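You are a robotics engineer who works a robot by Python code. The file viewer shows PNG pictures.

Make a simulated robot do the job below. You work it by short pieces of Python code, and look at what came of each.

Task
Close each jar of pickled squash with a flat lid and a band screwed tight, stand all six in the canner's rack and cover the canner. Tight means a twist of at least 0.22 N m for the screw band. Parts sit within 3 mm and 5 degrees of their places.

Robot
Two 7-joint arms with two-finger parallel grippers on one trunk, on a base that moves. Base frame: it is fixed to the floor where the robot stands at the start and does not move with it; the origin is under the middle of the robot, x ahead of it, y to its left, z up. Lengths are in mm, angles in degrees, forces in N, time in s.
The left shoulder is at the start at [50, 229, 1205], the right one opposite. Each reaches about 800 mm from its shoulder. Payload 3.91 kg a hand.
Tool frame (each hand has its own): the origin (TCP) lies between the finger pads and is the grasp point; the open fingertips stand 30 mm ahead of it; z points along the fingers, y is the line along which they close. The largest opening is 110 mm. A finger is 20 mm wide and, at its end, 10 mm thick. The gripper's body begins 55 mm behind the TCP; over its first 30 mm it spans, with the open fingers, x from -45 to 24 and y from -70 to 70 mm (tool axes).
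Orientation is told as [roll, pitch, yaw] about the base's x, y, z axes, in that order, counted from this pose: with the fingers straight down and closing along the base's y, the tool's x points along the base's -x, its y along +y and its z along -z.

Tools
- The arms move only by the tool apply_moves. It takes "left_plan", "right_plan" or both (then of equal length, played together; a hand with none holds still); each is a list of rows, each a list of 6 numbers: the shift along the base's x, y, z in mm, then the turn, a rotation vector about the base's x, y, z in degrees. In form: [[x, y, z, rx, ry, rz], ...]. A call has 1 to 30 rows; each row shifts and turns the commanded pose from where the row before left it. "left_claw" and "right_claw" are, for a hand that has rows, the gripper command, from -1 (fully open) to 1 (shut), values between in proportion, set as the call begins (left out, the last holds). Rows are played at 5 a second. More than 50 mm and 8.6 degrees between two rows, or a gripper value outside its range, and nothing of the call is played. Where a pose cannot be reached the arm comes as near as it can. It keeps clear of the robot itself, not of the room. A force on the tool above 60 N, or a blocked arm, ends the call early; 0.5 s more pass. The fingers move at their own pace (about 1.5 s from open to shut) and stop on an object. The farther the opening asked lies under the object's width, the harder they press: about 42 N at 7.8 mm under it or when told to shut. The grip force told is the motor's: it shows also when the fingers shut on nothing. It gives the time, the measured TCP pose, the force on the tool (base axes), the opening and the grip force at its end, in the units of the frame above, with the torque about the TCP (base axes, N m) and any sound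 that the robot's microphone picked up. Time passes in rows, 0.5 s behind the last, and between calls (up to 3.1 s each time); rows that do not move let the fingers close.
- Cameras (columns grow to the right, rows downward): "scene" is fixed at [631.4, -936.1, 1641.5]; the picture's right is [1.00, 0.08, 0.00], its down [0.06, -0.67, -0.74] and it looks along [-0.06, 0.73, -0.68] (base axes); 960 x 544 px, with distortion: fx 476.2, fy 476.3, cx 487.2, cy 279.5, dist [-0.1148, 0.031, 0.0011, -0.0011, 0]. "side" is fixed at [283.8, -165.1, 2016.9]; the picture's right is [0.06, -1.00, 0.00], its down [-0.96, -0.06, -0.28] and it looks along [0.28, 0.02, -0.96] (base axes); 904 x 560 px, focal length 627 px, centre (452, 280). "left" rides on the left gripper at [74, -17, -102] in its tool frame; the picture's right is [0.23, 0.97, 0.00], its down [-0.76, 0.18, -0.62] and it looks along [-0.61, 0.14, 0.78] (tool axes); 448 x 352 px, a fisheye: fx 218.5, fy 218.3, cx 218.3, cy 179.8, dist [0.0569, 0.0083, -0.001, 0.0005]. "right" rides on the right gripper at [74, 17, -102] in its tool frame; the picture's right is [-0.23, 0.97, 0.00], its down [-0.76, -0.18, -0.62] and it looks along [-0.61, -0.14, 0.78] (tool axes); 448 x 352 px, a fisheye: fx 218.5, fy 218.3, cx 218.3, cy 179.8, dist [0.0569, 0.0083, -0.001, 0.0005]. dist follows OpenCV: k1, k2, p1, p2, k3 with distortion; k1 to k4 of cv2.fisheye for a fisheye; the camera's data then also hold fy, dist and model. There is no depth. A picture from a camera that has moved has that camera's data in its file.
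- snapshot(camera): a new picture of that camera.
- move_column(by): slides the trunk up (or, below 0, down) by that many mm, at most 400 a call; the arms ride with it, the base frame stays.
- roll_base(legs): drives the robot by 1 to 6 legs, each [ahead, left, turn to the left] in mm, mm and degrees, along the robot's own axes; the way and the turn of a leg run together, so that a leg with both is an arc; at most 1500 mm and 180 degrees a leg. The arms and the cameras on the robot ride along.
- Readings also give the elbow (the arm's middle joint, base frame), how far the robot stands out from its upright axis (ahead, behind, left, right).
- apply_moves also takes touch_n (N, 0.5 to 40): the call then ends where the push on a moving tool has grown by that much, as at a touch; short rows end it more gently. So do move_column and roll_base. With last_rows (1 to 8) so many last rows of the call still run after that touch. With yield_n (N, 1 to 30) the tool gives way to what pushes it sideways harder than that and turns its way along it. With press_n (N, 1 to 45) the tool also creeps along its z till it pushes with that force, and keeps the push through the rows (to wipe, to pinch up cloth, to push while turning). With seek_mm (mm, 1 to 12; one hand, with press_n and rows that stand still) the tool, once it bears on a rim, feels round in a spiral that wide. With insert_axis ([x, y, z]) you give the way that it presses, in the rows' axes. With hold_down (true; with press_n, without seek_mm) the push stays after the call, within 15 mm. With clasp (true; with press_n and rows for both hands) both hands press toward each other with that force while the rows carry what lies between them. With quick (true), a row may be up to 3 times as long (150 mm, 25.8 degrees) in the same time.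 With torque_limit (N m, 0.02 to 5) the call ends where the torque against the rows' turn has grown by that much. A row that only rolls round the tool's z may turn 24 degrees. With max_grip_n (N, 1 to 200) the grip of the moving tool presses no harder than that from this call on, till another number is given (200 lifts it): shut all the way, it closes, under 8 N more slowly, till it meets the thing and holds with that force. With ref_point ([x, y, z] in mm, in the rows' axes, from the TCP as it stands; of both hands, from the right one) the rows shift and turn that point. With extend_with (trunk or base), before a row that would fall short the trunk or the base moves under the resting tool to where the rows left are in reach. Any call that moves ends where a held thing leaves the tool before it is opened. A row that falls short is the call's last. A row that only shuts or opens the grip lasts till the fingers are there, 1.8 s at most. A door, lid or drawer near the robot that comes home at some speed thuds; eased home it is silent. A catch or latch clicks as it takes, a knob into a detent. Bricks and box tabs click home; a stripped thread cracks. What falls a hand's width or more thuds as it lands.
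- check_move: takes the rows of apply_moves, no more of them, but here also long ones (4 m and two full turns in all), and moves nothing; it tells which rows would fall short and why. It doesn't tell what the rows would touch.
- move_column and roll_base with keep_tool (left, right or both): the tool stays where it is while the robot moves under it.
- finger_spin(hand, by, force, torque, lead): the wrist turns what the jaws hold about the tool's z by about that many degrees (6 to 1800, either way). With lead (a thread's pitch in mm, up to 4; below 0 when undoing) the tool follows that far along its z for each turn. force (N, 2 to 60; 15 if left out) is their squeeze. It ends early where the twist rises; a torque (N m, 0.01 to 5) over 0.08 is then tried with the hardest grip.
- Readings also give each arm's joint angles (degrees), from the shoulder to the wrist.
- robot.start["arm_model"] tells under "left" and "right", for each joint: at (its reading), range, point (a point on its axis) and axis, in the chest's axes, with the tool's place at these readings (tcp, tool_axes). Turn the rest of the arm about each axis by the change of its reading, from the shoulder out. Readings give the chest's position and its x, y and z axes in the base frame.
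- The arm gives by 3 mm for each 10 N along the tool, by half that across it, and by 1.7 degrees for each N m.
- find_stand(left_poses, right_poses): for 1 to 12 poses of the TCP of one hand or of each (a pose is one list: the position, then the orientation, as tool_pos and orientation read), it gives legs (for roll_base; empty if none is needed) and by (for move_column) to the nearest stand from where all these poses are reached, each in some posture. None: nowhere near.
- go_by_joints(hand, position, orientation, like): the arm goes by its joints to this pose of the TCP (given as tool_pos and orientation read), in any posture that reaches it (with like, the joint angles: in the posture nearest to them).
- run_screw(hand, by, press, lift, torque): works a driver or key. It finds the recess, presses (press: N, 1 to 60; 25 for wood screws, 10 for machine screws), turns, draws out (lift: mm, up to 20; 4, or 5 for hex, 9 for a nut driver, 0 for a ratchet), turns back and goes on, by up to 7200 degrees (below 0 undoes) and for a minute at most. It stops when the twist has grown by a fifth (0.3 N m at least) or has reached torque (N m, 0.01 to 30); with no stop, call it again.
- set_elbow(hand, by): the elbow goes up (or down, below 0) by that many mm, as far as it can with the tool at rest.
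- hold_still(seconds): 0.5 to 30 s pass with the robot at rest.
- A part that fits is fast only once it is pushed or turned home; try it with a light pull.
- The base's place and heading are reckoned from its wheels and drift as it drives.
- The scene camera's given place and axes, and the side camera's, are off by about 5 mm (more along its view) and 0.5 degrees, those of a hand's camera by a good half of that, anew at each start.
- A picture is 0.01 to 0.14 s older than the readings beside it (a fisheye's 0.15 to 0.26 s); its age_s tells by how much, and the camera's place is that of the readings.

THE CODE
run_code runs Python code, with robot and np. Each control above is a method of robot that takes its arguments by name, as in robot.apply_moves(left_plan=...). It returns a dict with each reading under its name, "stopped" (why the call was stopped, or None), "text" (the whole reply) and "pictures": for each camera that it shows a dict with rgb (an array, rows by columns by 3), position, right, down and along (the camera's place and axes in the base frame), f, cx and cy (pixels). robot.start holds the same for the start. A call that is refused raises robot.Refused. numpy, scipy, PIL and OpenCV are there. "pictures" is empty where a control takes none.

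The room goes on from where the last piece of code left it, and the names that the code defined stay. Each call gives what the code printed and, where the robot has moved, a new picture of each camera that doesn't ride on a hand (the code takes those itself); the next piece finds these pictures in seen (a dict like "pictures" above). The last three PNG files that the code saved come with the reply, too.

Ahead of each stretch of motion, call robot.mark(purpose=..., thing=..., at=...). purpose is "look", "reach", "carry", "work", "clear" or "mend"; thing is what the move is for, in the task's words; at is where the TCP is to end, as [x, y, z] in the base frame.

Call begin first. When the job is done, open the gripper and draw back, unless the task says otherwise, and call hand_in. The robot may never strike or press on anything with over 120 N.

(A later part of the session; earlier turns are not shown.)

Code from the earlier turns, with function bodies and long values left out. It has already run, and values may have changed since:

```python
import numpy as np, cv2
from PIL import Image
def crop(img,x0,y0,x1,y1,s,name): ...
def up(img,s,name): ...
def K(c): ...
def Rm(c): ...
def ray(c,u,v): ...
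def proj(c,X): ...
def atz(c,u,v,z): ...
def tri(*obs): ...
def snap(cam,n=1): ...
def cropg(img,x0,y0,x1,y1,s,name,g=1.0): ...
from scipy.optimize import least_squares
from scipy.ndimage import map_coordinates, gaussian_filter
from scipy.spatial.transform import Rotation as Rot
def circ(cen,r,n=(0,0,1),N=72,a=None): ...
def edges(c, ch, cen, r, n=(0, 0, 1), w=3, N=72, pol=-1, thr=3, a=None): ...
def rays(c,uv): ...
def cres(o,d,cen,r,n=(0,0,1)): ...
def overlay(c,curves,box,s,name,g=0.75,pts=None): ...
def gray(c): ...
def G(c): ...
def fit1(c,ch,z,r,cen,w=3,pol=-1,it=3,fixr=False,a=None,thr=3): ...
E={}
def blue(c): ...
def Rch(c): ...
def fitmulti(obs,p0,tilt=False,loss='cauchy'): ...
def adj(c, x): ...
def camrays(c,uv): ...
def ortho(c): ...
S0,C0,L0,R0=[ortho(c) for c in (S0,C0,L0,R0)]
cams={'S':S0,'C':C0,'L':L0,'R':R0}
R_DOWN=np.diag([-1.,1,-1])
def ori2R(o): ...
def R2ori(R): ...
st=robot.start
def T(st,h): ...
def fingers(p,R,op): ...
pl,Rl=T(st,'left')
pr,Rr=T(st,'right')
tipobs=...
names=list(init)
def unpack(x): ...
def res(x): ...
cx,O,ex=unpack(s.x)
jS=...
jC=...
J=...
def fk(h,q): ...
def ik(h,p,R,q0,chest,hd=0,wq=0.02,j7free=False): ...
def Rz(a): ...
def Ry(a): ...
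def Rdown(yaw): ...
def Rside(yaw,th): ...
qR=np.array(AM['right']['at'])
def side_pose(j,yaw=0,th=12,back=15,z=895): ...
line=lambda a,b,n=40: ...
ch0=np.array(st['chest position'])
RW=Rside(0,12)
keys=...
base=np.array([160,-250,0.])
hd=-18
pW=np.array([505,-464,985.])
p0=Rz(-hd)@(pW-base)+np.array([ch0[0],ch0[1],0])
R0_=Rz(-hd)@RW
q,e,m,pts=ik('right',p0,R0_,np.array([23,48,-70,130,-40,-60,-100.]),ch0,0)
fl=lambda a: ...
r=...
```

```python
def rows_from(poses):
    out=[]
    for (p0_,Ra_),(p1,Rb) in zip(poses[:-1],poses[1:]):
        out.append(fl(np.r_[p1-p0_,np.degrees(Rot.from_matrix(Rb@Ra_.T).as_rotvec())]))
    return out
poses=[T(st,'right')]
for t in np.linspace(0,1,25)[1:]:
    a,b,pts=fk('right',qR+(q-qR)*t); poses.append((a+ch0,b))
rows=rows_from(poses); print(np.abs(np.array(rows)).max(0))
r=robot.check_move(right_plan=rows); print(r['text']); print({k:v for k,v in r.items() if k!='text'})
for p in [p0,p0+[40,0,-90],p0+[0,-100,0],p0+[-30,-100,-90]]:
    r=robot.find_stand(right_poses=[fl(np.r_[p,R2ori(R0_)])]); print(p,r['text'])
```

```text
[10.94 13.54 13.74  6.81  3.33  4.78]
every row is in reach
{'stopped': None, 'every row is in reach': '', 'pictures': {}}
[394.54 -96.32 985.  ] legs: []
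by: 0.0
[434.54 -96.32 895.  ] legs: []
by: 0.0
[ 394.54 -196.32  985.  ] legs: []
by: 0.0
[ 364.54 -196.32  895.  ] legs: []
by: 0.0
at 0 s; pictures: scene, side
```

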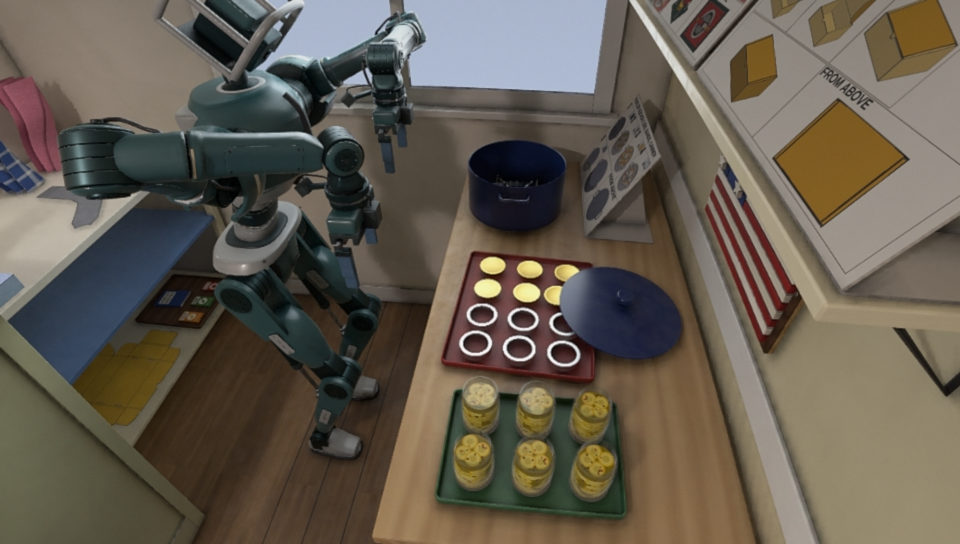

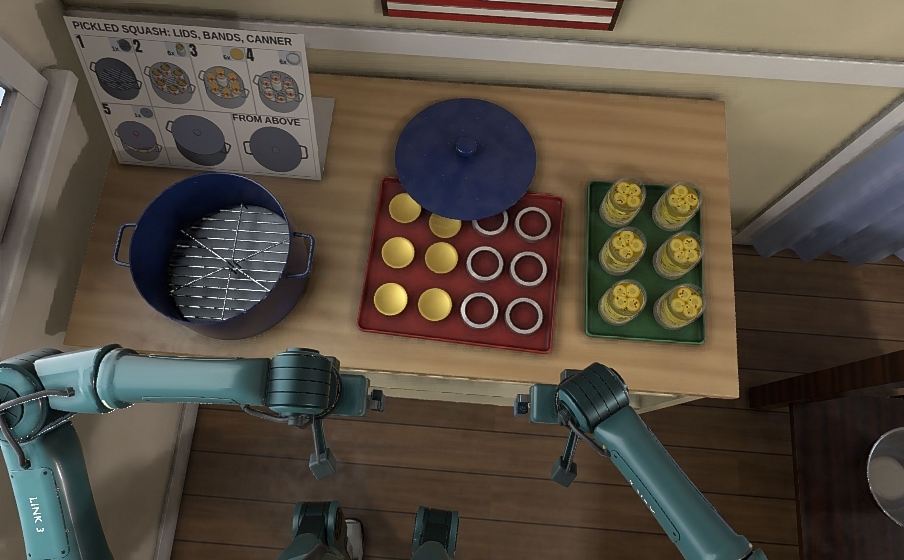

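```python
claw=lambda op: float(1-op/55.)
print(max(np.linalg.norm(r_[3:]) for r_ in rows))
robot.mark(purpose='reach',thing='jar of pickled squash',at=fl(p0))
r=robot.apply_moves(right_plan=rows,right_claw=claw(92)); print(r['text']); print(r['pictures'].keys())
```

```text
8.41151994081885
time: 5.3
left_tool_pos: [352.3, -2.1, 1165.0]
left_orientation: [0.0, 0.1, 0.1]
left_contact_force: [-0.6, 0.1, 0.4]
left_torque: [-0.01, 0.05, -0.02]
left_opening: 109.8
left_grasp_force: 0.1
left_joint angles: [113.8, 16.1, -87.1, 103.4, -65.6, 93.6, -91.3]
left_elbow: [328.1, 294.6, 1329.3]
right_tool_pos: [394.4, -95.4, 985.1]
right_orientation: [-0.9, 78.2, -163.1]
right_contact_force: [-0.1, 0.3, 0.7]
right_torque: [0.02, 0.02, 0.01]
right_opening: 91.8
right_grasp_force: 0.0
right_joint angles: [7.3, 40.8, -52.7, 137.9, -32.7, -55.7, -117.8]
right_elbow: [93.4, -420.5, 968.5]
right joints allow a turn about the tool's z of: [130.0, -120.0]
trunk travel left (down, up): [-425.0, 78.0]
robot x, y, heading: [1.4, -0.8, 0.3]
stands out: [441.0, 295.0, 346.0, 491.0]
chest position: [0.3, 0.6, 1203.3]
chest axes: [[1.0, 0.0, 0.0], [0.0, 1.0, 0.0], [0.0, 0.0, 1.0]]
dict_keys([])
at 5 s; pictures: scene, side
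```

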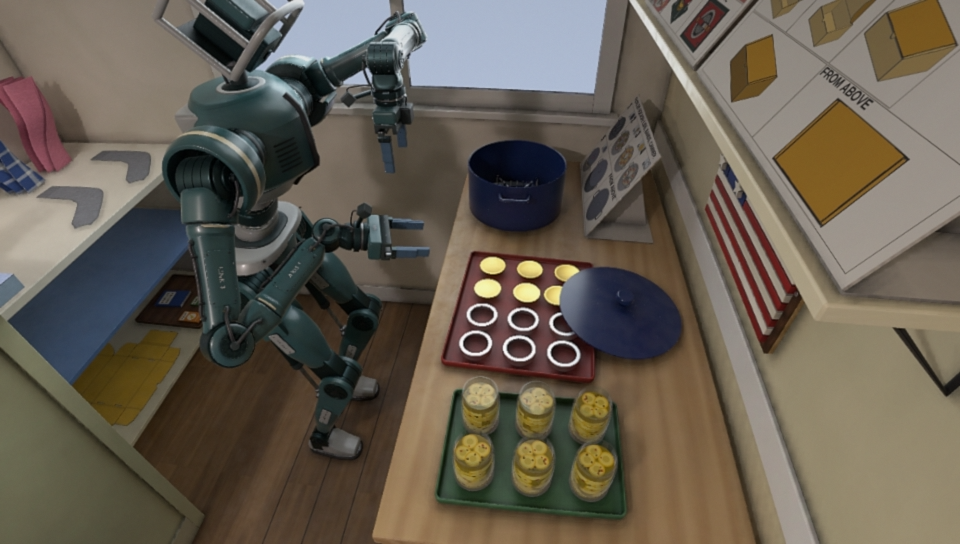

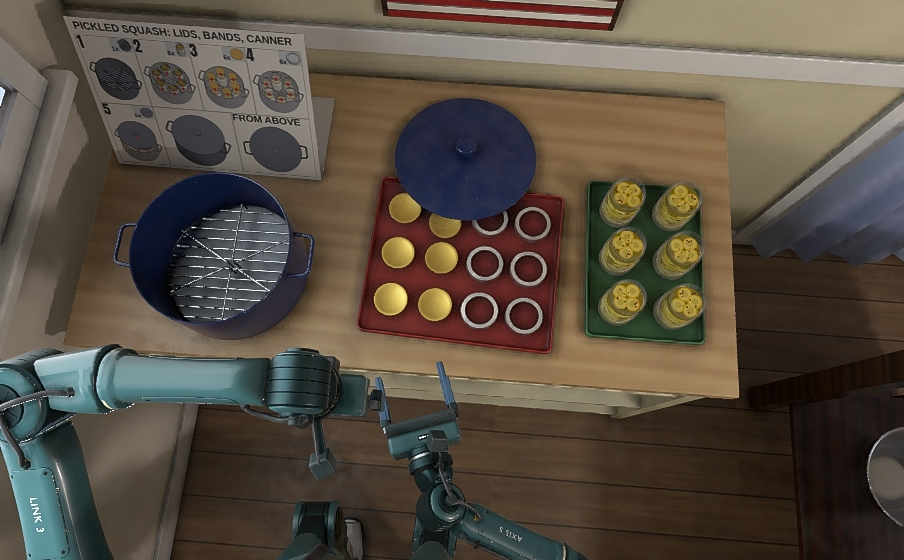

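```python
st1=r
R1=ortho(snap('right',4)); S1=ortho(snap('side',3)); C1=ortho(snap('scene',3))
up(R1['rgb'],2.8,'a.png')
p,R=T(st1,'right'); print(R.T@(R1['position']-p),(Rm(R1)@R).round(4))
R1a=adj(R1,cx['R'])
cur=[circ(O[k][0],O[k][1],O[k][2],N=40) for k in O]
overlay(R1a,cur,(180,20,440,170),5,'b.png')
a=overlay(adj(S1,cx['S']),[fingers(p,R,91.8)],(365,350,475,460),6,None); b=overlay(adj(C1,cx['C']),[fingers(p,R,91.8)],(340,180,450,290),6,None)
Image.fromarray(np.hstack([a,b])).save('c.png')
```

```text
[  75.64   18.28 -102.78] [[-0.23  0.97 -0.  ]
 [-0.76 -0.18 -0.63]
 [-0.61 -0.14  0.78]]
at 5 s; pictures: a.png, b.png, c.png
```

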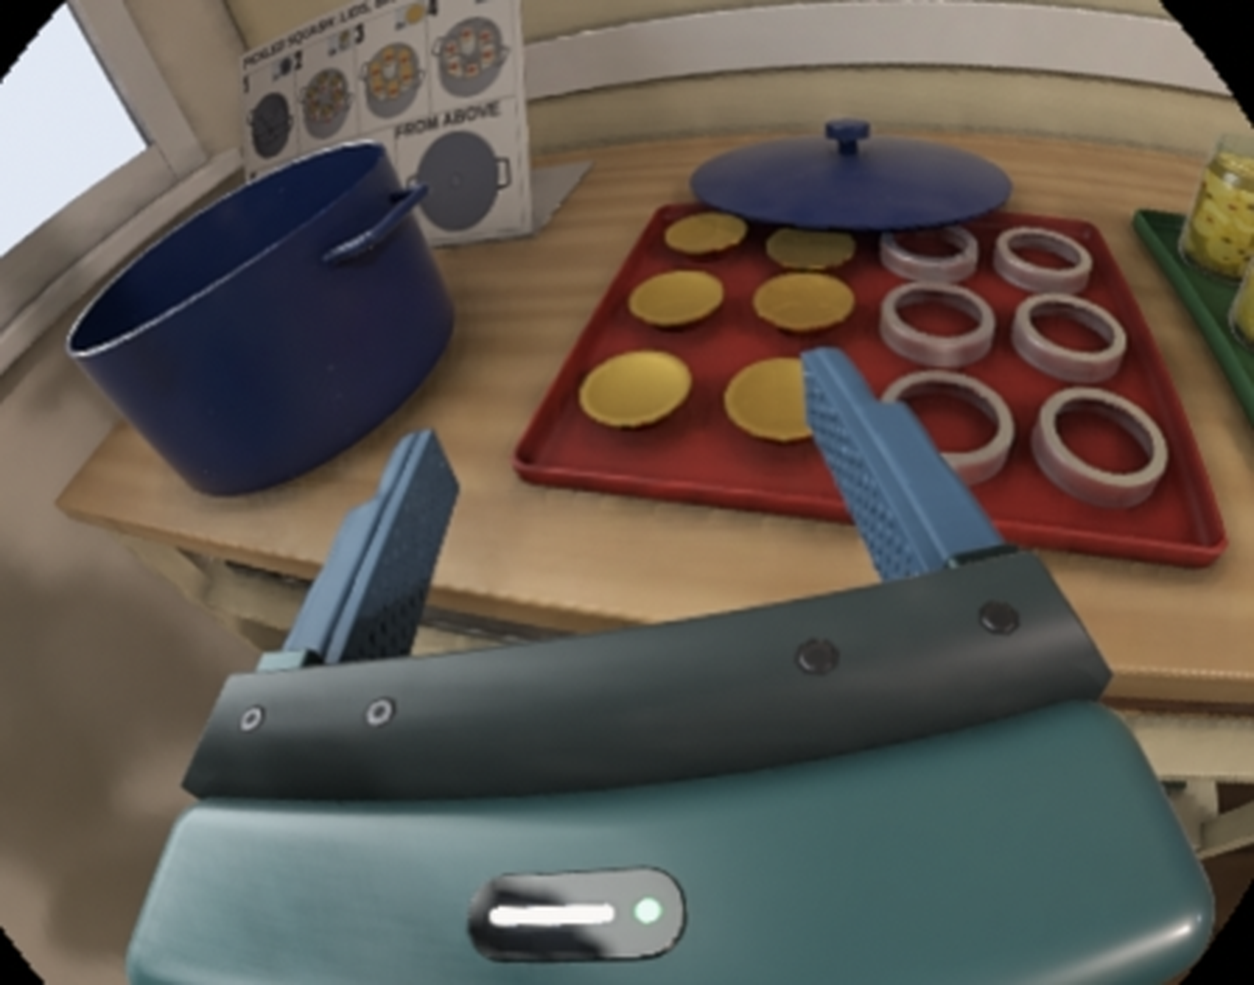

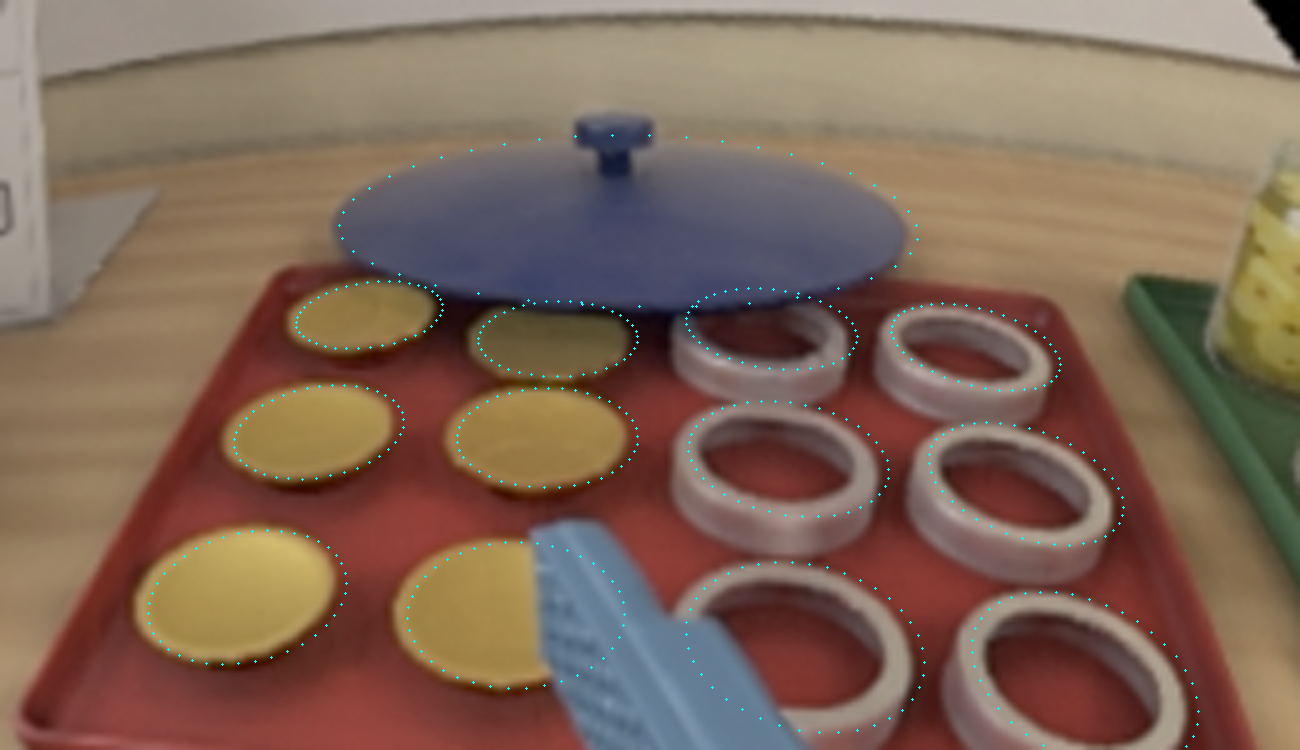

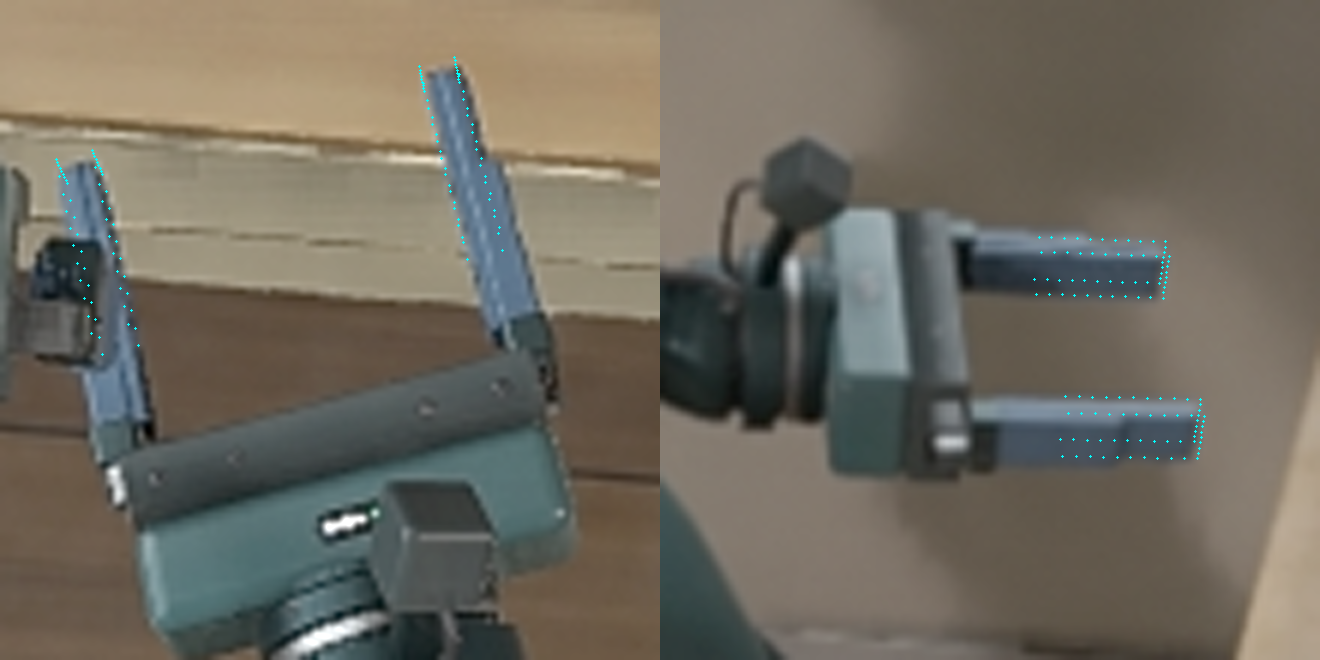

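```python
x,y,h=st1['robot x, y, heading']; th=np.radians(hd-h)
d=Rz(-h)@np.array([base[0]-x,base[1]-y,0]); leg=Rz(-np.degrees(th)/2)@d*(th/2)/np.sin(th/2); print(leg)
robot.mark(purpose='reach',thing='jars, lids and canner on the counter',at=fl(pW))
r=robot.roll_base(legs=[[float(leg[0]),float(leg[1]),float(hd-h)]]); print(r['text']); st2=r
R2=ortho(snap('right',4)); L2=ortho(snap('left',4))
up(R2['rgb'],2.8,'a.png'); up(L2['rgb'],2.8,'b.png')
```

```text
[ 195.88 -222.78    0.  ]
time: 8.0
left_tool_pos: [495.4, -360.2, 1165.4]
left_orientation: [0.1, 0.0, -17.8]
left_contact_force: [-1.0, 0.0, 0.3]
left_torque: [-0.03, 0.0, -0.01]
left_opening: 109.8
left_grasp_force: 0.1
left_joint angles: [113.7, 16.1, -87.1, 103.4, -65.6, 93.6, -91.3]
left_elbow: [564.9, -69.3, 1329.0]
right_tool_pos: [505.5, -461.0, 986.0]
right_orientation: [-0.5, 78.0, 179.8]
right_contact_force: [0.7, -0.6, -0.3]
right_torque: [0.0, -0.02, 0.02]
right_opening: 91.8
right_grasp_force: 0.0
right_joint angles: [7.3, 41.0, -52.6, 137.8, -32.7, -55.5, -117.8]
right_elbow: [119.9, -677.6, 962.5]
trunk travel left (down, up): [-425.0, 78.0]
robot x, y, heading: [160.6, -248.1, -17.6]
stands out: [441.0, 295.0, 346.0, 491.0]
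chest position: [160.1, -251.6, 1204.7]
chest axes: [[0.9525, -0.3044, 0.0003], [0.3044, 0.9526, 0.0], [-0.0003, 0.0001, 1.0]]
at 8 s; pictures: scene, side, a.png, b.png
```

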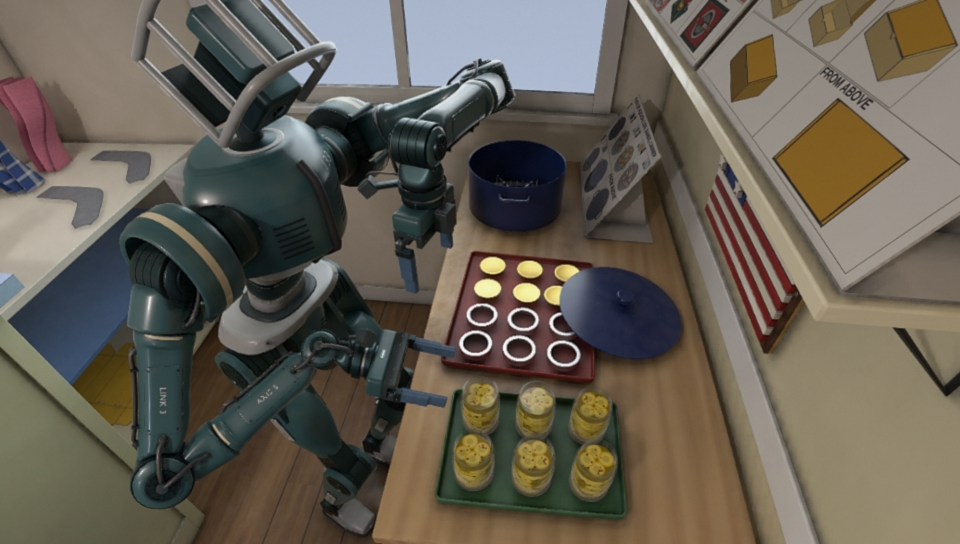

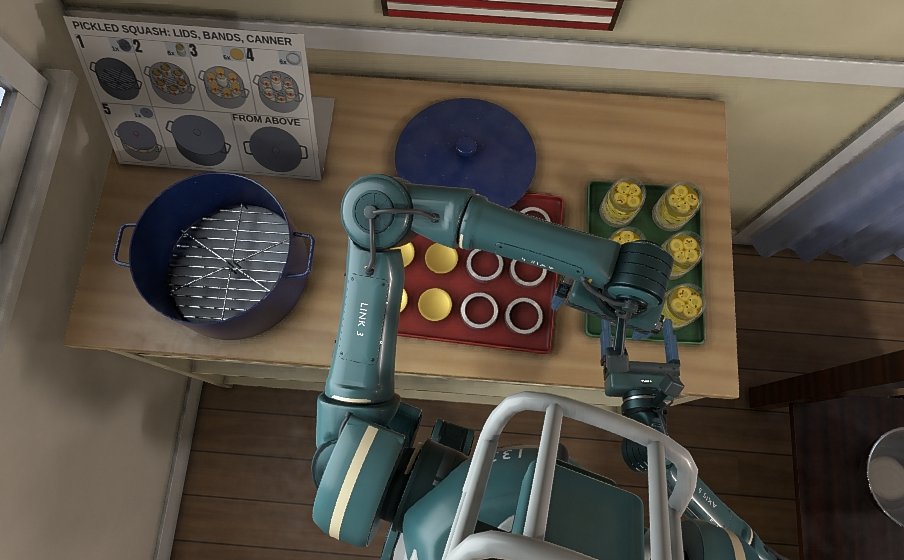

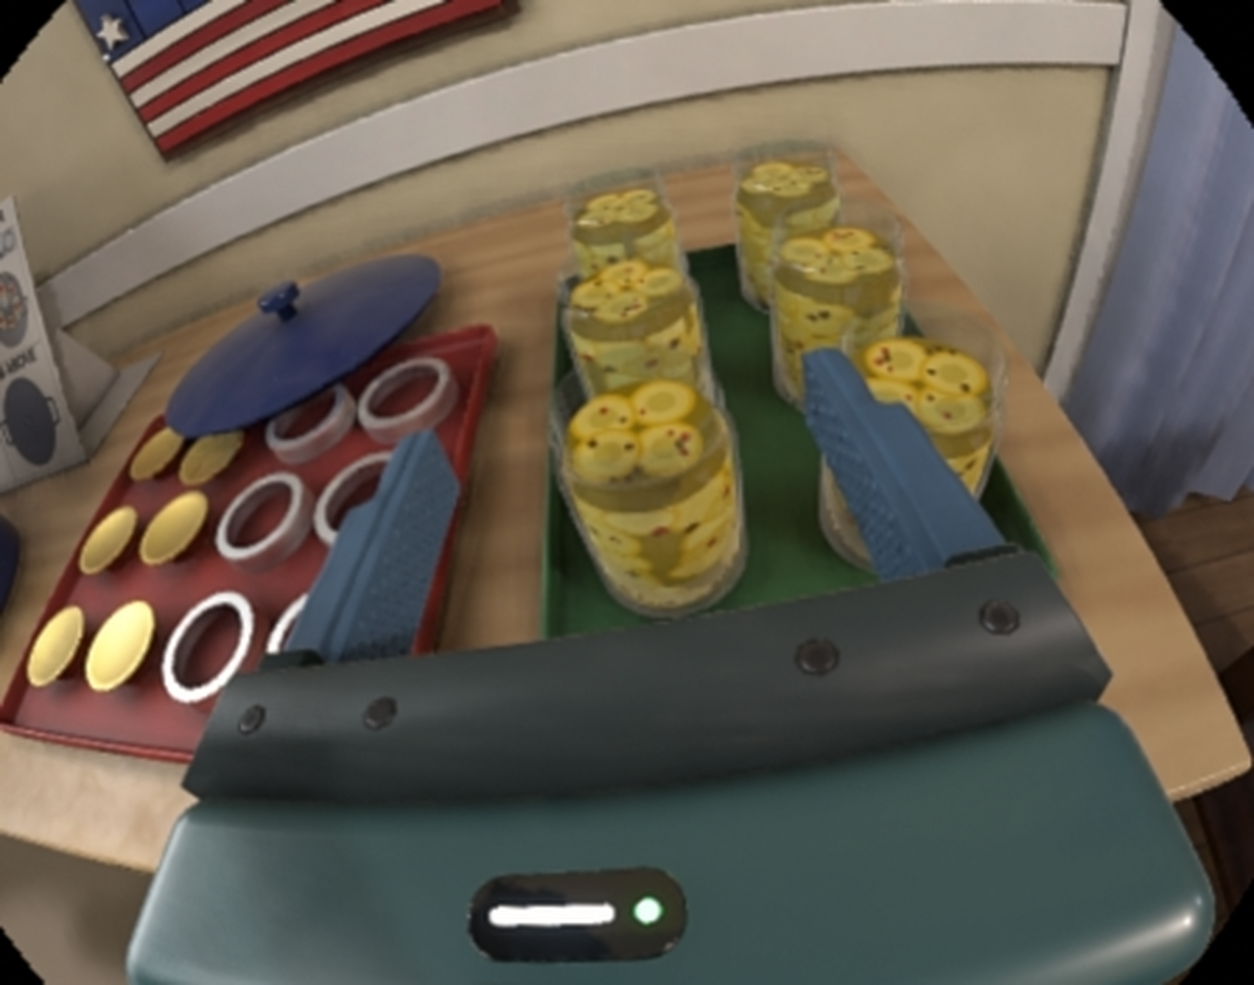

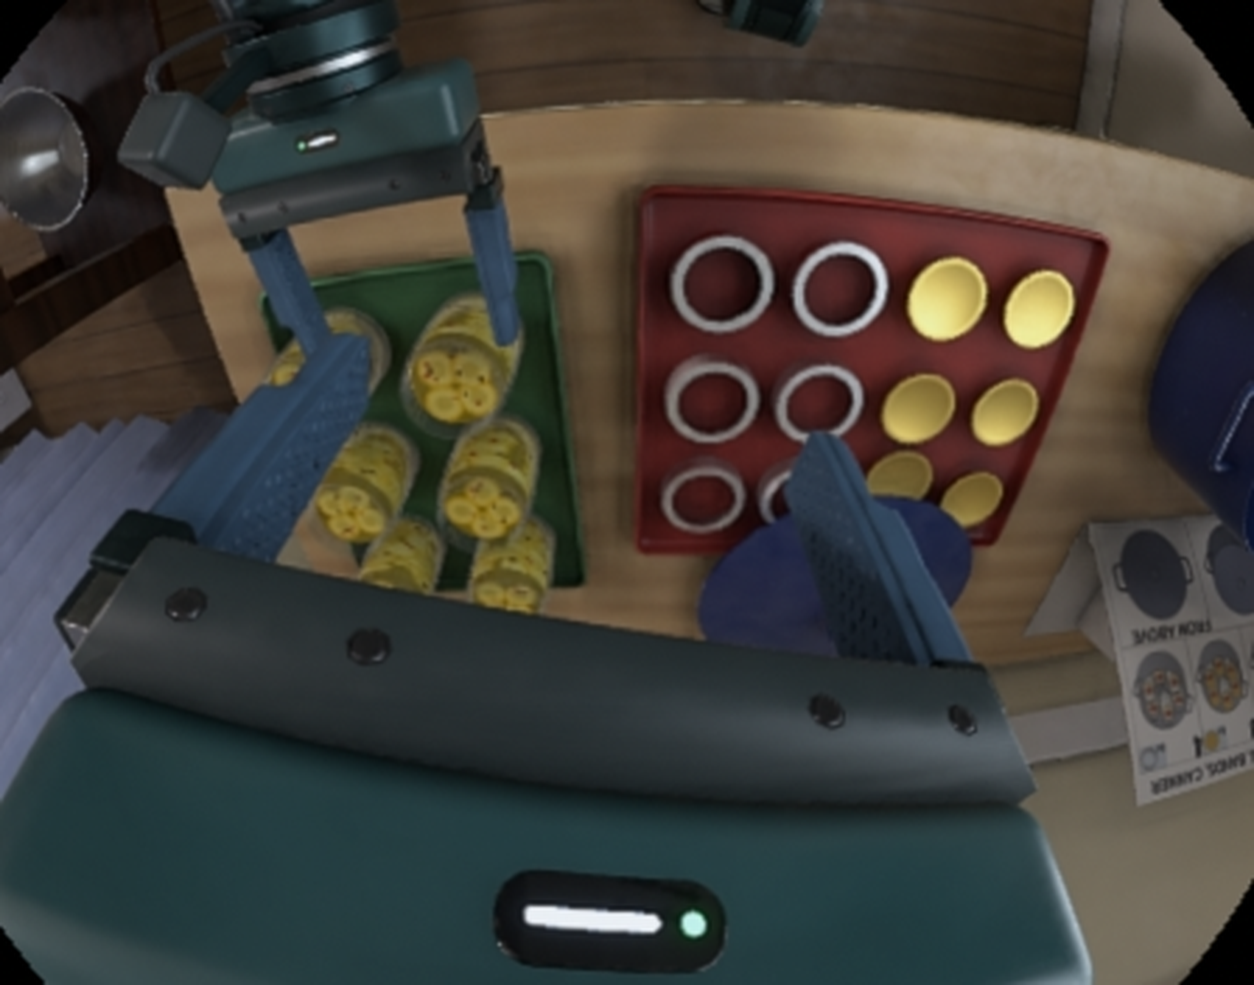

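```python
S2=ortho(snap('side',3)); C2=ortho(snap('scene',3))
def samp(c,uv): return np.stack([map_coordinates(c['rgb'][:,:,i].astype(float),[uv[:,1],uv[:,0]],order=1,mode='nearest') for i in range(3)],1)
def part_edges(c,k,cen,r,w=3):
    # edges of lids / band tops against the red tray
    cen=np.array(cen,float); ch=G(c)
    for it in range(2):
        e=edges(c,ch,cen,r,w=w,pol=-1,thr=5)
        if len(e)<8: return e[:0]
        c0=proj(c,cen)[0]; n=e[:,:2]-c0; n/=np.linalg.norm(n,axis=1)[:,None]
        o=samp(c,e[:,:2]+2.2*n); i=samp(c,e[:,:2]-1.5*n)
        ok=(o[:,0]>1.35*o[:,1])&(o[:,0]>1.3*o[:,2])&(i[:,1]>0.68*i[:,0])&(i[:,0]>0.9*i[:,2])
        if k[0]=='B':
            v=cen-c['position']; el=np.degrees(np.arctan2(-v[2],np.hypot(v[0],v[1]))); az=np.arctan2(v[1],v[0])
            if el<80: ok&=np.cos(e[:,2]-az)>-0.05
        e=e[ok]
        if len(e)<8: return e[:0]
        d=rays(c,e); s=least_squares(lambda p: np.r_[cres(c['position'],d,[p[0],p[1],cen[2]],r),0.2*(p-cen[:2])],cen[:2],loss='cauchy',f_scale=0.6)
        cen[:2]=s.x; w=1.8
    return e
V={'S0':(S0,'S',0),'C0':(C0,'C',0),'L0':(L0,'L',0),'R0':(R0,'R',0),'R1':(R1,'R',0),'R2':(R2,'R',1),'L2':(L2,'L',1)}
CO=[] # circle observations
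def addview(vn,keys=None,show=None):
    c,t,era=V[vn]; ca=adj(c,cx[t]); pts=[]
    for k in (keys or names):
        if ((np.array(O[k][0])-ca['position'])@ca['along'])<20: continue
        e=part_edges(ca,k,O[k][0],O[k][1])
        if len(e)>=10: CO.append((k,vn,camrays(c,e))); pts.append(e)
    return np.vstack(pts) if pts else np.zeros((0,3))
ims={}
for vn in V: ims[vn]=addview(vn)
for k in ('can','cov'):
    for n in 'SC': CO.append((k,n+'0',camrays(cams[n],E[k,n])))
overlay(R1,[],(180,20,440,190),4.5,'a.png',pts=ims['R1']); overlay(L2,[],(210,50,410,210),6,'b.png',pts=ims['L2'])
p,R=T(st2,'right'); p2,R2_=T(st2,'left')
a=overlay(adj(S2,cx['S']),[fingers(p,R,91.8)],(585,300,695,410),6,None); b=overlay(adj(C2,cx['C']),[fingers(p,R,91.8),fingers(p2,R2_,109.8)],(360,200,470,420),6,None)
Image.fromarray(np.hstack([np.vstack([a,a*0]),b])).save('c.png')
print([(k,v,len(d)) for k,v,d in CO])
```

```text
[('L00', 'S0', 72), ('L01', 'S0', 72), ('L02', 'S0', 52), ('L10', 'S0', 72), ('L11', 'S0', 72), ('L12', 'S0', 44), ('B00', 'S0', 38), ('B01', 'S0', 37), ('B10', 'S0', 37), ('B11', 'S0', 37), ('B12', 'S0', 37), ('L00', 'C0', 72), ('L01', 'C0', 72), ('L02', 'C0', 46), ('L10', 'C0', 72), ('L11', 'C0', 65), ('L12', 'C0', 32), ('B00', 'C0', 37), ('B01', 'C0', 37), ('B02', 'C0', 14), ('B10', 'C0', 36), ('B11', 'C0', 31), ('B12', 'C0', 30), ('L00', 'L0', 72), ('L01', 'L0', 72), ('L02', 'L0', 26), ('L10', 'L0', 72), ('L11', 'L0', 72), ('L12', 'L0', 43), ('B01', 'L0', 18), ('B10', 'L0', 26), ('L00', 'R0', 56), ('L11', 'R0', 33), ('L12', 'R0', 15), ('B00', 'R0', 27), ('B01', 'R0', 37), ('B10', 'R0', 37), ('B11', 'R0', 37), ('L00', 'R1', 72), ('L01', 'R1', 72), ('L02', 'R1', 58), ('L10', 'R1', 44), ('L11', 'R1', 70), ('L12', 'R1', 49), ('B00', 'R1', 36), ('B01', 'R1', 29), ('B02', 'R1',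 11), ('B10', 'R1', 38), ('B11', 'R1', 32), ('B12', 'R1', 37), ('L00', 'R2', 72), ('L01', 'R2', 72), ('L02', 'R2', 51), ('L10', 'R2', 72), ('L11', 'R2', 72), ('L12', 'R2', 48), ('B00', 'R2', 37), ('B01', 'R2', 37), ('B02', 'R2', 10), ('B12', 'R2', 30), ('L00', 'L2', 72), ('L01', 'L2', 72), ('L02', 'L2', 52), ('L10', 'L2', 72), ('L11', 'L2', 72), ('L12', 'L2', 38), ('B00', 'L2', 37), ('B01', 'L2', 26), ('B10', 'L2', 37), ('B11', 'L2', 37), ('B12', 'L2', 37), ('can', 'S0', 70), ('can', 'C0', 70), ('cov', 'S0', 120), ('cov', 'C0', 120)]
at 8 s; pictures: a.png, b.png, c.png
```

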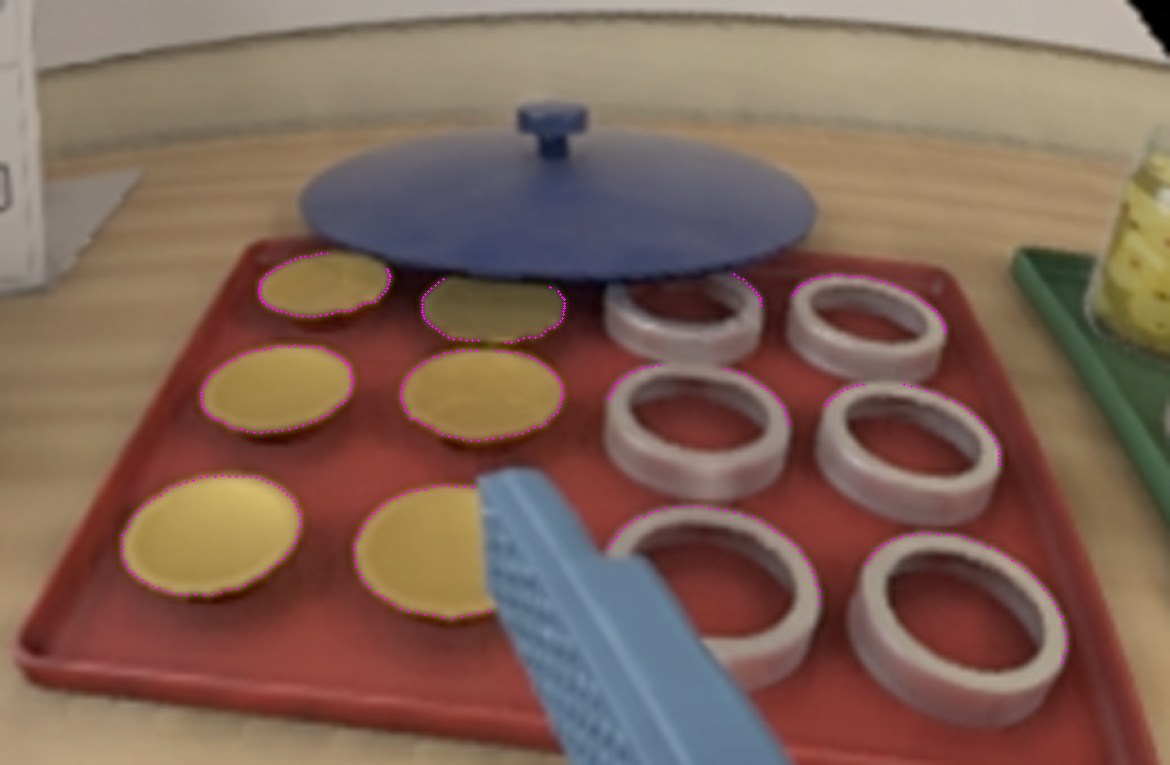

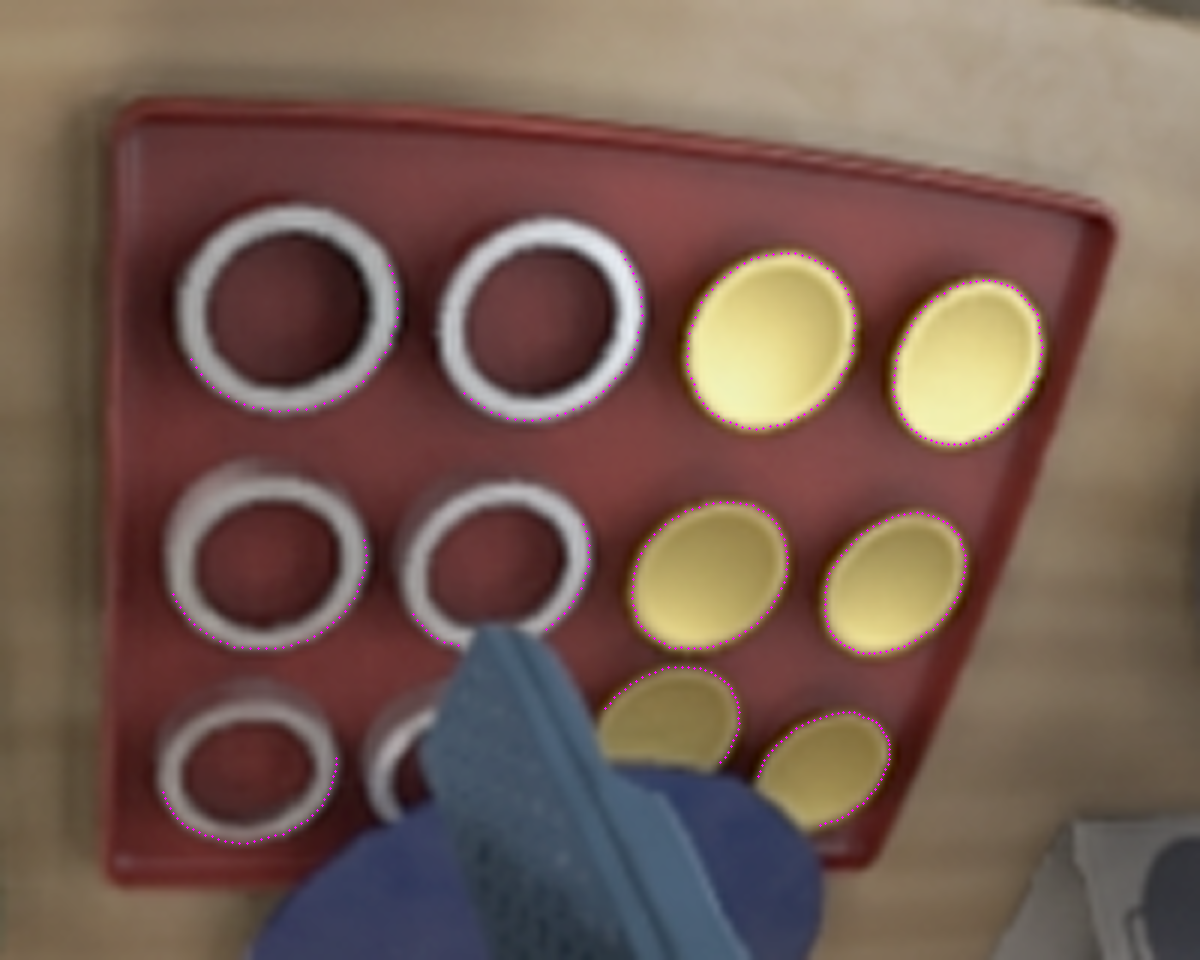

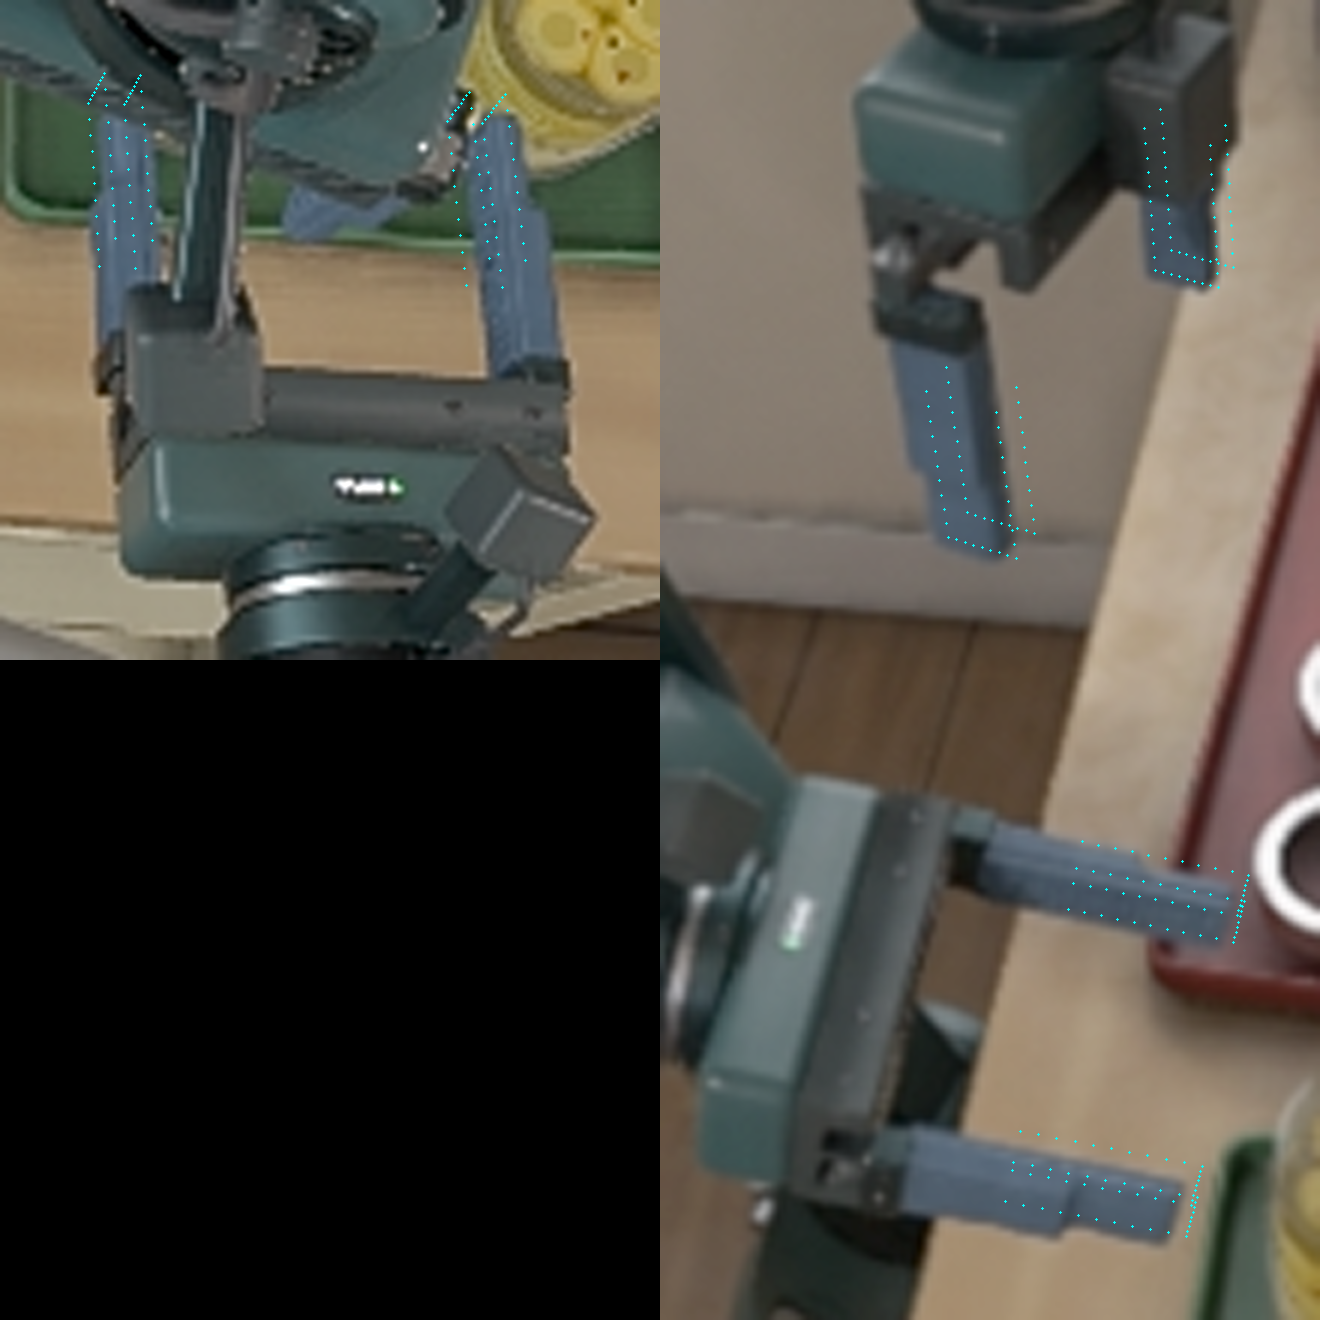

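```python
# finger observations: (view, tool pose (p,R), era of that pose, tool point, uv)
FO=[]
for n,(p,R),vn in (('L',(pl,Rl),'L0'),('R',(pr,Rr),'R0')):
    pass
def fo(vn,stx,h,era,X,uv): FO.append((vn,T(stx,h),era,np.array(X,float),np.array(uv,float)))
fo('C0',st,'left',0,(0,-65,30),(390.1,172.6)); fo('C0',st,'left',0,(0,55,30),(402.4,146.3)); fo('C0',st,'right',0,(0,-65,30),(352.1,287.6)); fo('C0',st,'right',0,(0,55,30),(371.3,243.4))
fo('S0',st1,'right',0,(10,51,30),(438.75,360.75)); fo('S0',st1,'right',0,(10,-51,30),(377.9,376.75)); fo('C0',st1,'right',0,(0,51,30),(429.6,251.6)); fo('C0',st1,'right',0,(0,-51,30),(423.4,224.6))
fo('C0',st2,'right',1,(0,51,30),(445.6,401.6)); fo('C0',st2,'right',1,(0,-51,30),(454.0,352.0))
fo('C0',st2,'left',1,(0,-65,30),(411.25,291.9)); fo('C0',st2,'left',1,(0,55,30),(446.4,246.75)); fo('S0',st2,'right',1,(10,51,30),(666.25,318.9))
# nominal mounts in the tool frame
def mount(h):
    s=1 if h=='L' else -1
    along=np.array([-0.607,0.1405*s,0.7822]); right=np.array([0.2265*s,0.974,0]); right/=np.linalg.norm(right); along-=right*(along@right); along/=np.linalg.norm(along)
    return np.array([74.,-17*s,-102]),np.array([right,np.cross(along,right),along])
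def handcam(c,h,p,R):
    m,M=mount(h); d=dict(c); d['position']=p+R@m; d['right'],d['down'],d['along']=M@R.T; return d
def toolfromcam(c,h):
    m,M=mount(h); R=Rm(c).T@M; return c['position']-R@m,R
for nm,c,h,sx in (('L0',L0,'L',st),('L2',L2,'L',st2),('R0',R0,'R',st),('R1',R1,'R',st1),('R2',R2,'R',st2)):
    p,R=T(sx,'left' if h=='L' else 'right'); p_,R_=toolfromcam(c,h); print(nm,p_-p,np.degrees(Rot.from_matrix(R_@R.T).as_rotvec()))
tipc={h:handcam(L0,h,np.zeros(3),np.eye(3)) for h in 'LR'}
OX={k:np.array(O[k][0][:2]) for k in names}
def drift(X,R,dr):
    Rd=Rz(dr[2]); c=np.array([160,-250,0.]); return Rd@(X-c)+c+np.array([dr[0],dr[1],0]),Rd@R
PO=[] # point observations (key, view, uv)
PX={}
def solveBA(verbose=True):
    global cx,O,ex,dr,VA,PX
    hv=[v for v in V if V[v][1] in 'LR']; pk=list(PX)
    def unp(x):
        cx_,O_,rest=unpack(x); ex_=rest[:2]; dr_=rest[2:5]; o=5
        vn={v:rest[o+6*i:o+6*i+6] for i,v in enumerate(hv)}; o+=6*len(hv)
        px={k:rest[o+3*i:o+3*i+3] for i,k in enumerate(pk)}
        return cx_,O_,ex_,dr_,vn,px
    def views(cx_,dr_,vn):
        out={}
        for v,(c,t,era) in V.items():
            d=adj(c,cx_[t]+(vn[v] if v in vn else 0))
            if era==0:
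                d['position'],Rr_=drift(d['position'],Rm(d).T,dr_); d['right'],d['down'],d['along']=Rr_.T
            out[v]=d
        return out
    def f(x):
        cx_,O_,ex_,dr_,vn,px=unp(x); cc=views(cx_,dr_,vn); out=[]
        for k,v,d in CO:
            c=cc[v]; dist=np.linalg.norm(np.array(O_[k][0])-c['position']); sig=0.35+0.45*dist/c['f']
            out.append(cres(c['position'],d[::2]@Rm(c),*O_[k])/sig*min(1,np.sqrt(20/len(d))))
        for h in 'LR':
            c=adj(tipc[h],cx_[h])
            for X,uv in tipobs[h]:
                X=np.array(X,float); X[1]+=np.sign(X[1])*ex_[0]; X[2]+=ex_[1]; out.append((proj(c,X)[0]-uv)/1.0)
        for v,(p,R),era,X,uv in FO:
            Y=p+R@(X+[0,0,ex_[1]])
            if era==0: Y=drift(Y,R,dr_)[0]
            out.append((proj(cc[v],Y)[0]-uv)/0.8)
        for k,v,uv in PO: out.append((proj(cc[v],px[k])[0]-uv)/0.5)
        a=np.concatenate(out); a=np.sign(a)*np.sqrt(np.log1p(a*a/2)*2)
        pri=[cx_[n]/np.array(([4,4,6,.35,.35,.35] if n in 'SC' else [2.5,2.5,3,.3,.3,.3])) for n in 'SCLR']
        pri+=[vn[v]/np.array([.7,.7,.7,.15,.15,.15]) for v in hv]
        pri+=[(np.array(O_[k][0][:2])-OX[k])/30 for k in names]
        return np.concatenate([a,*pri,ex_/np.array([1,1.5]),dr_/np.array([4,4,.4])])
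    x0=np.r_[np.concatenate([cx[n] for n in 'SCLR']),O['L00'][0][2],O['B00'][0][2],O['L00'][1],O['B00'][1],np.array([O[k][0][:2] for k in names]).ravel(),O['can'][0],O['can'][1],O['cov'][0],O['cov'][1],O['cov'][2][:2],ex,dr,np.zeros(6*len(hv)),np.array([PX[k] for k in pk]).ravel()]
    s=least_squares(f,x0,max_nfev=12); cx,O,ex,dr,vn,PX=unp(s.x); VA=views(cx,dr,vn)
    if verbose:
        print('cost',s.cost,len(s.fun))
        for n in cx: print(n,cx[n])
        for v in vn: print(v,vn[v])
        for k in O: print(k,np.round(O[k][0],1),round(O[k][1],1),np.round(O[k][2],3))
        for k in PX: print(k,PX[k].round(1))
        print('ex',ex,'drift',dr)
dr=np.zeros(3)
for k,a,b in zip(J,jS,jC):
    PX[k]=np.array([*J[k],928.]); PO.append((k,'S0',np.array(a)-.42)); PO.append((k,'C0',np.array(b)-.42))
import time; t0=time.time(); solveBA(); print(time.time()-t0)
```

```text
L0 [ 0.56  0.33 -0.41] [-0.01 -0.1   0.01]
L2 [-0.27 -0.95 -0.18] [-0.1  -0.06  0.15]
R0 [0.38 1.12 1.62] [0.19 0.06 0.05]
R1 [-0.43 -1.35  1.43] [-0.03  0.24  0.03]
R2 [-0.32 -0.68  0.24] [ 0.07 -0.12  0.07]
cost 75.70849748630025 2031
S [-0.95 -0.91  1.02 -0.27  0.11 -0.07]
C [ 1.85 -2.38 -3.65 -0.01 -0.05 -0.26]
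L [ 5.07 -0.46  0.94  0.13  0.09 -0.45]
R [-1.78 -2.08 -1.    0.11  0.15 -0.1 ]
L0 [ 0.22  0.   -0.32  0.    0.   -0.04]
R0 [-0.21 -0.19  0.17  0.03 -0.11  0.06]
R1 [ 0.15 -0.29 -0.14  0.14  0.1  -0.23]
R2 [ 0.24 -0.11 -0.02 -0.09  0.09  0.14]
L2 [ 0.31 -0.1   0.3   0.05  0.04 -0.09]
L00 [570.6 -31.2 862.3] 32.3 [0 0 1]
L01 [663.8 -37.  862.3] 32.3 [0 0 1]
L02 [757.2 -42.7 862.3] 32.3 [0 0 1]
L10 [ 565.7 -115.8  862.3] 32.3 [0 0 1]
L11 [ 658.9 -121.4  862.3] 32.3 [0 0 1]
L12 [ 731.2 -124.1  862.3] 32.3 [0 0 1]
B00 [ 560.4 -200.8  861. ] 34.7 [0 0 1]
B01 [ 653.7 -206.2  861. ] 34.7 [0 0 1]
B02 [ 747.4 -211.7  861. ] 34.7 [0 0 1]
B10 [ 555.5 -285.3  861. ] 34.7 [0 0 1]
B11 [ 648.9 -290.9  861. ] 34.7 [0 0 1]
B12 [ 742.6 -296.2  861. ] 34.7 [0 0 1]
can [612.9 274.7 987.4] 139.4 [0 0 1]
cov [ 877.  -155.3  862. ] 143.6 [ 0.09 -0.01  1.  ]
J00 [ 586.6 -461.1  930.1]
J01 [ 684.9 -463.6  930. ]
J02 [ 785.  -464.6  930.1]
J10 [ 582.4 -566.8  929.2]
J11 [ 681.4 -566.5  931.1]
J12 [ 783.  -566.1  928.1]
ex [ 0.53 -0.84] drift [ 1.36 -2.08  0.42]
8.592297792434692
at 8 s; pictures: none, as the robot has not moved
```

```python
def sil_res(o,d,xy,r):
    # horizontal distance of rays from a vertical axis, minus r
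    h=d[:,:2]/np.linalg.norm(d[:,:2],axis=1)[:,None]; v=np.array(xy)-o[:2]
    return np.abs(h[:,0]*v[1]-h[:,1]*v[0])-r
def RG(c):
    a=c['rgb'].astype(float); return a[:,:,0]-0.55*a[:,:,1]
JE={}
for k in J:
    obs=[]
    for vn in ('S0','C0','L2','R2'):
        c=VA[vn]; xy=PX[k][:2]; v=xy-c['position'][:2]; az=np.arctan2(-v[1],-v[0])
        if vn=='R2' and k!='J00': continue
        if vn=='L2' and k!='J00': continue
        if vn=='C0' and k[1]=='0': continue
        e=edges(c,RG(c),[*xy,849],33.5,w=3 if vn in('S0','C0') else 4,thr=2,a=az+np.radians(np.linspace(-85,85,35)))
        JE[k,vn]=e; obs.append((c['position'],rays(c,e)))
def fj(x):
    out=[]
    for (k,vn),e in JE.items():
        i=list(J).index(k); c=VA[vn]; out.append(cres(c['position'],rays(c,e),[x[2+2*i],x[3+2*i],x[0]],x[1]))
    out+= [(x[2+2*i:4+2*i]-PX[k][:2])*0.5 for i,k in enumerate(J)]
    return np.concatenate(out)
s=least_squares(fj,np.r_[849,33.5,np.array([PX[k][:2] for k in J]).ravel()],loss='cauchy',f_scale=0.7); print(s.x[:2],np.median(np.abs(s.fun)))
JP={k:s.x[2+2*i:4+2*i].copy() for i,k in enumerate(J)}
for k in J: print(k,JP[k],PX[k])
cur=[]
for k in ('J00','J10','J01'): cur+=[circ([*JP[k],942],31.5,N=60),circ([*JP[k],s.x[0]],s.x[1],N=60)]
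overlay(VA['R2'],cur,(185,85,370,230),7,'a.png',0.8)
kn=np.array([880.5,-156,903.5]); nn=np.array(O['cov'][2]); nn/=np.linalg.norm(nn)
cur=[circ(kn,20.5,nn,N=24),circ(kn-nn*13,20.5,nn,N=24),circ(kn-nn*29,8,nn,N=12)]
a=overlay(VA['R1'],cur,(285,30,321,66),10,None,0.6); b=overlay(VA['R2'],cur,(82,90,118,126),10,None,0.6)
c_=overlay(VA['S0'],cur,(448,129,484,165),10,None,0.6); d=overlay(VA['C0'],cur,(606,280,642,316),10,None,0.6)
Image.fromarray(np.vstack([np.hstack([a,b]),np.hstack([c_,d])])).save('b.png')
```

```text
[844.93  32.71] 0.616865958957014
J00 [ 585.39 -460.64] [ 586.57 -461.09  930.1 ]
J01 [ 684.6  -461.67] [ 684.95 -463.55  930.03]
J02 [ 785.48 -462.53] [ 785.01 -464.65  930.05]
J10 [ 584.31 -565.84] [ 582.35 -566.77  929.22]
J11 [ 683.85 -567.01] [ 681.41 -566.45  931.06]
J12 [ 783.35 -568.17] [ 783.01 -566.11  928.13]
at 8 s; pictures: a.png, b.png
```

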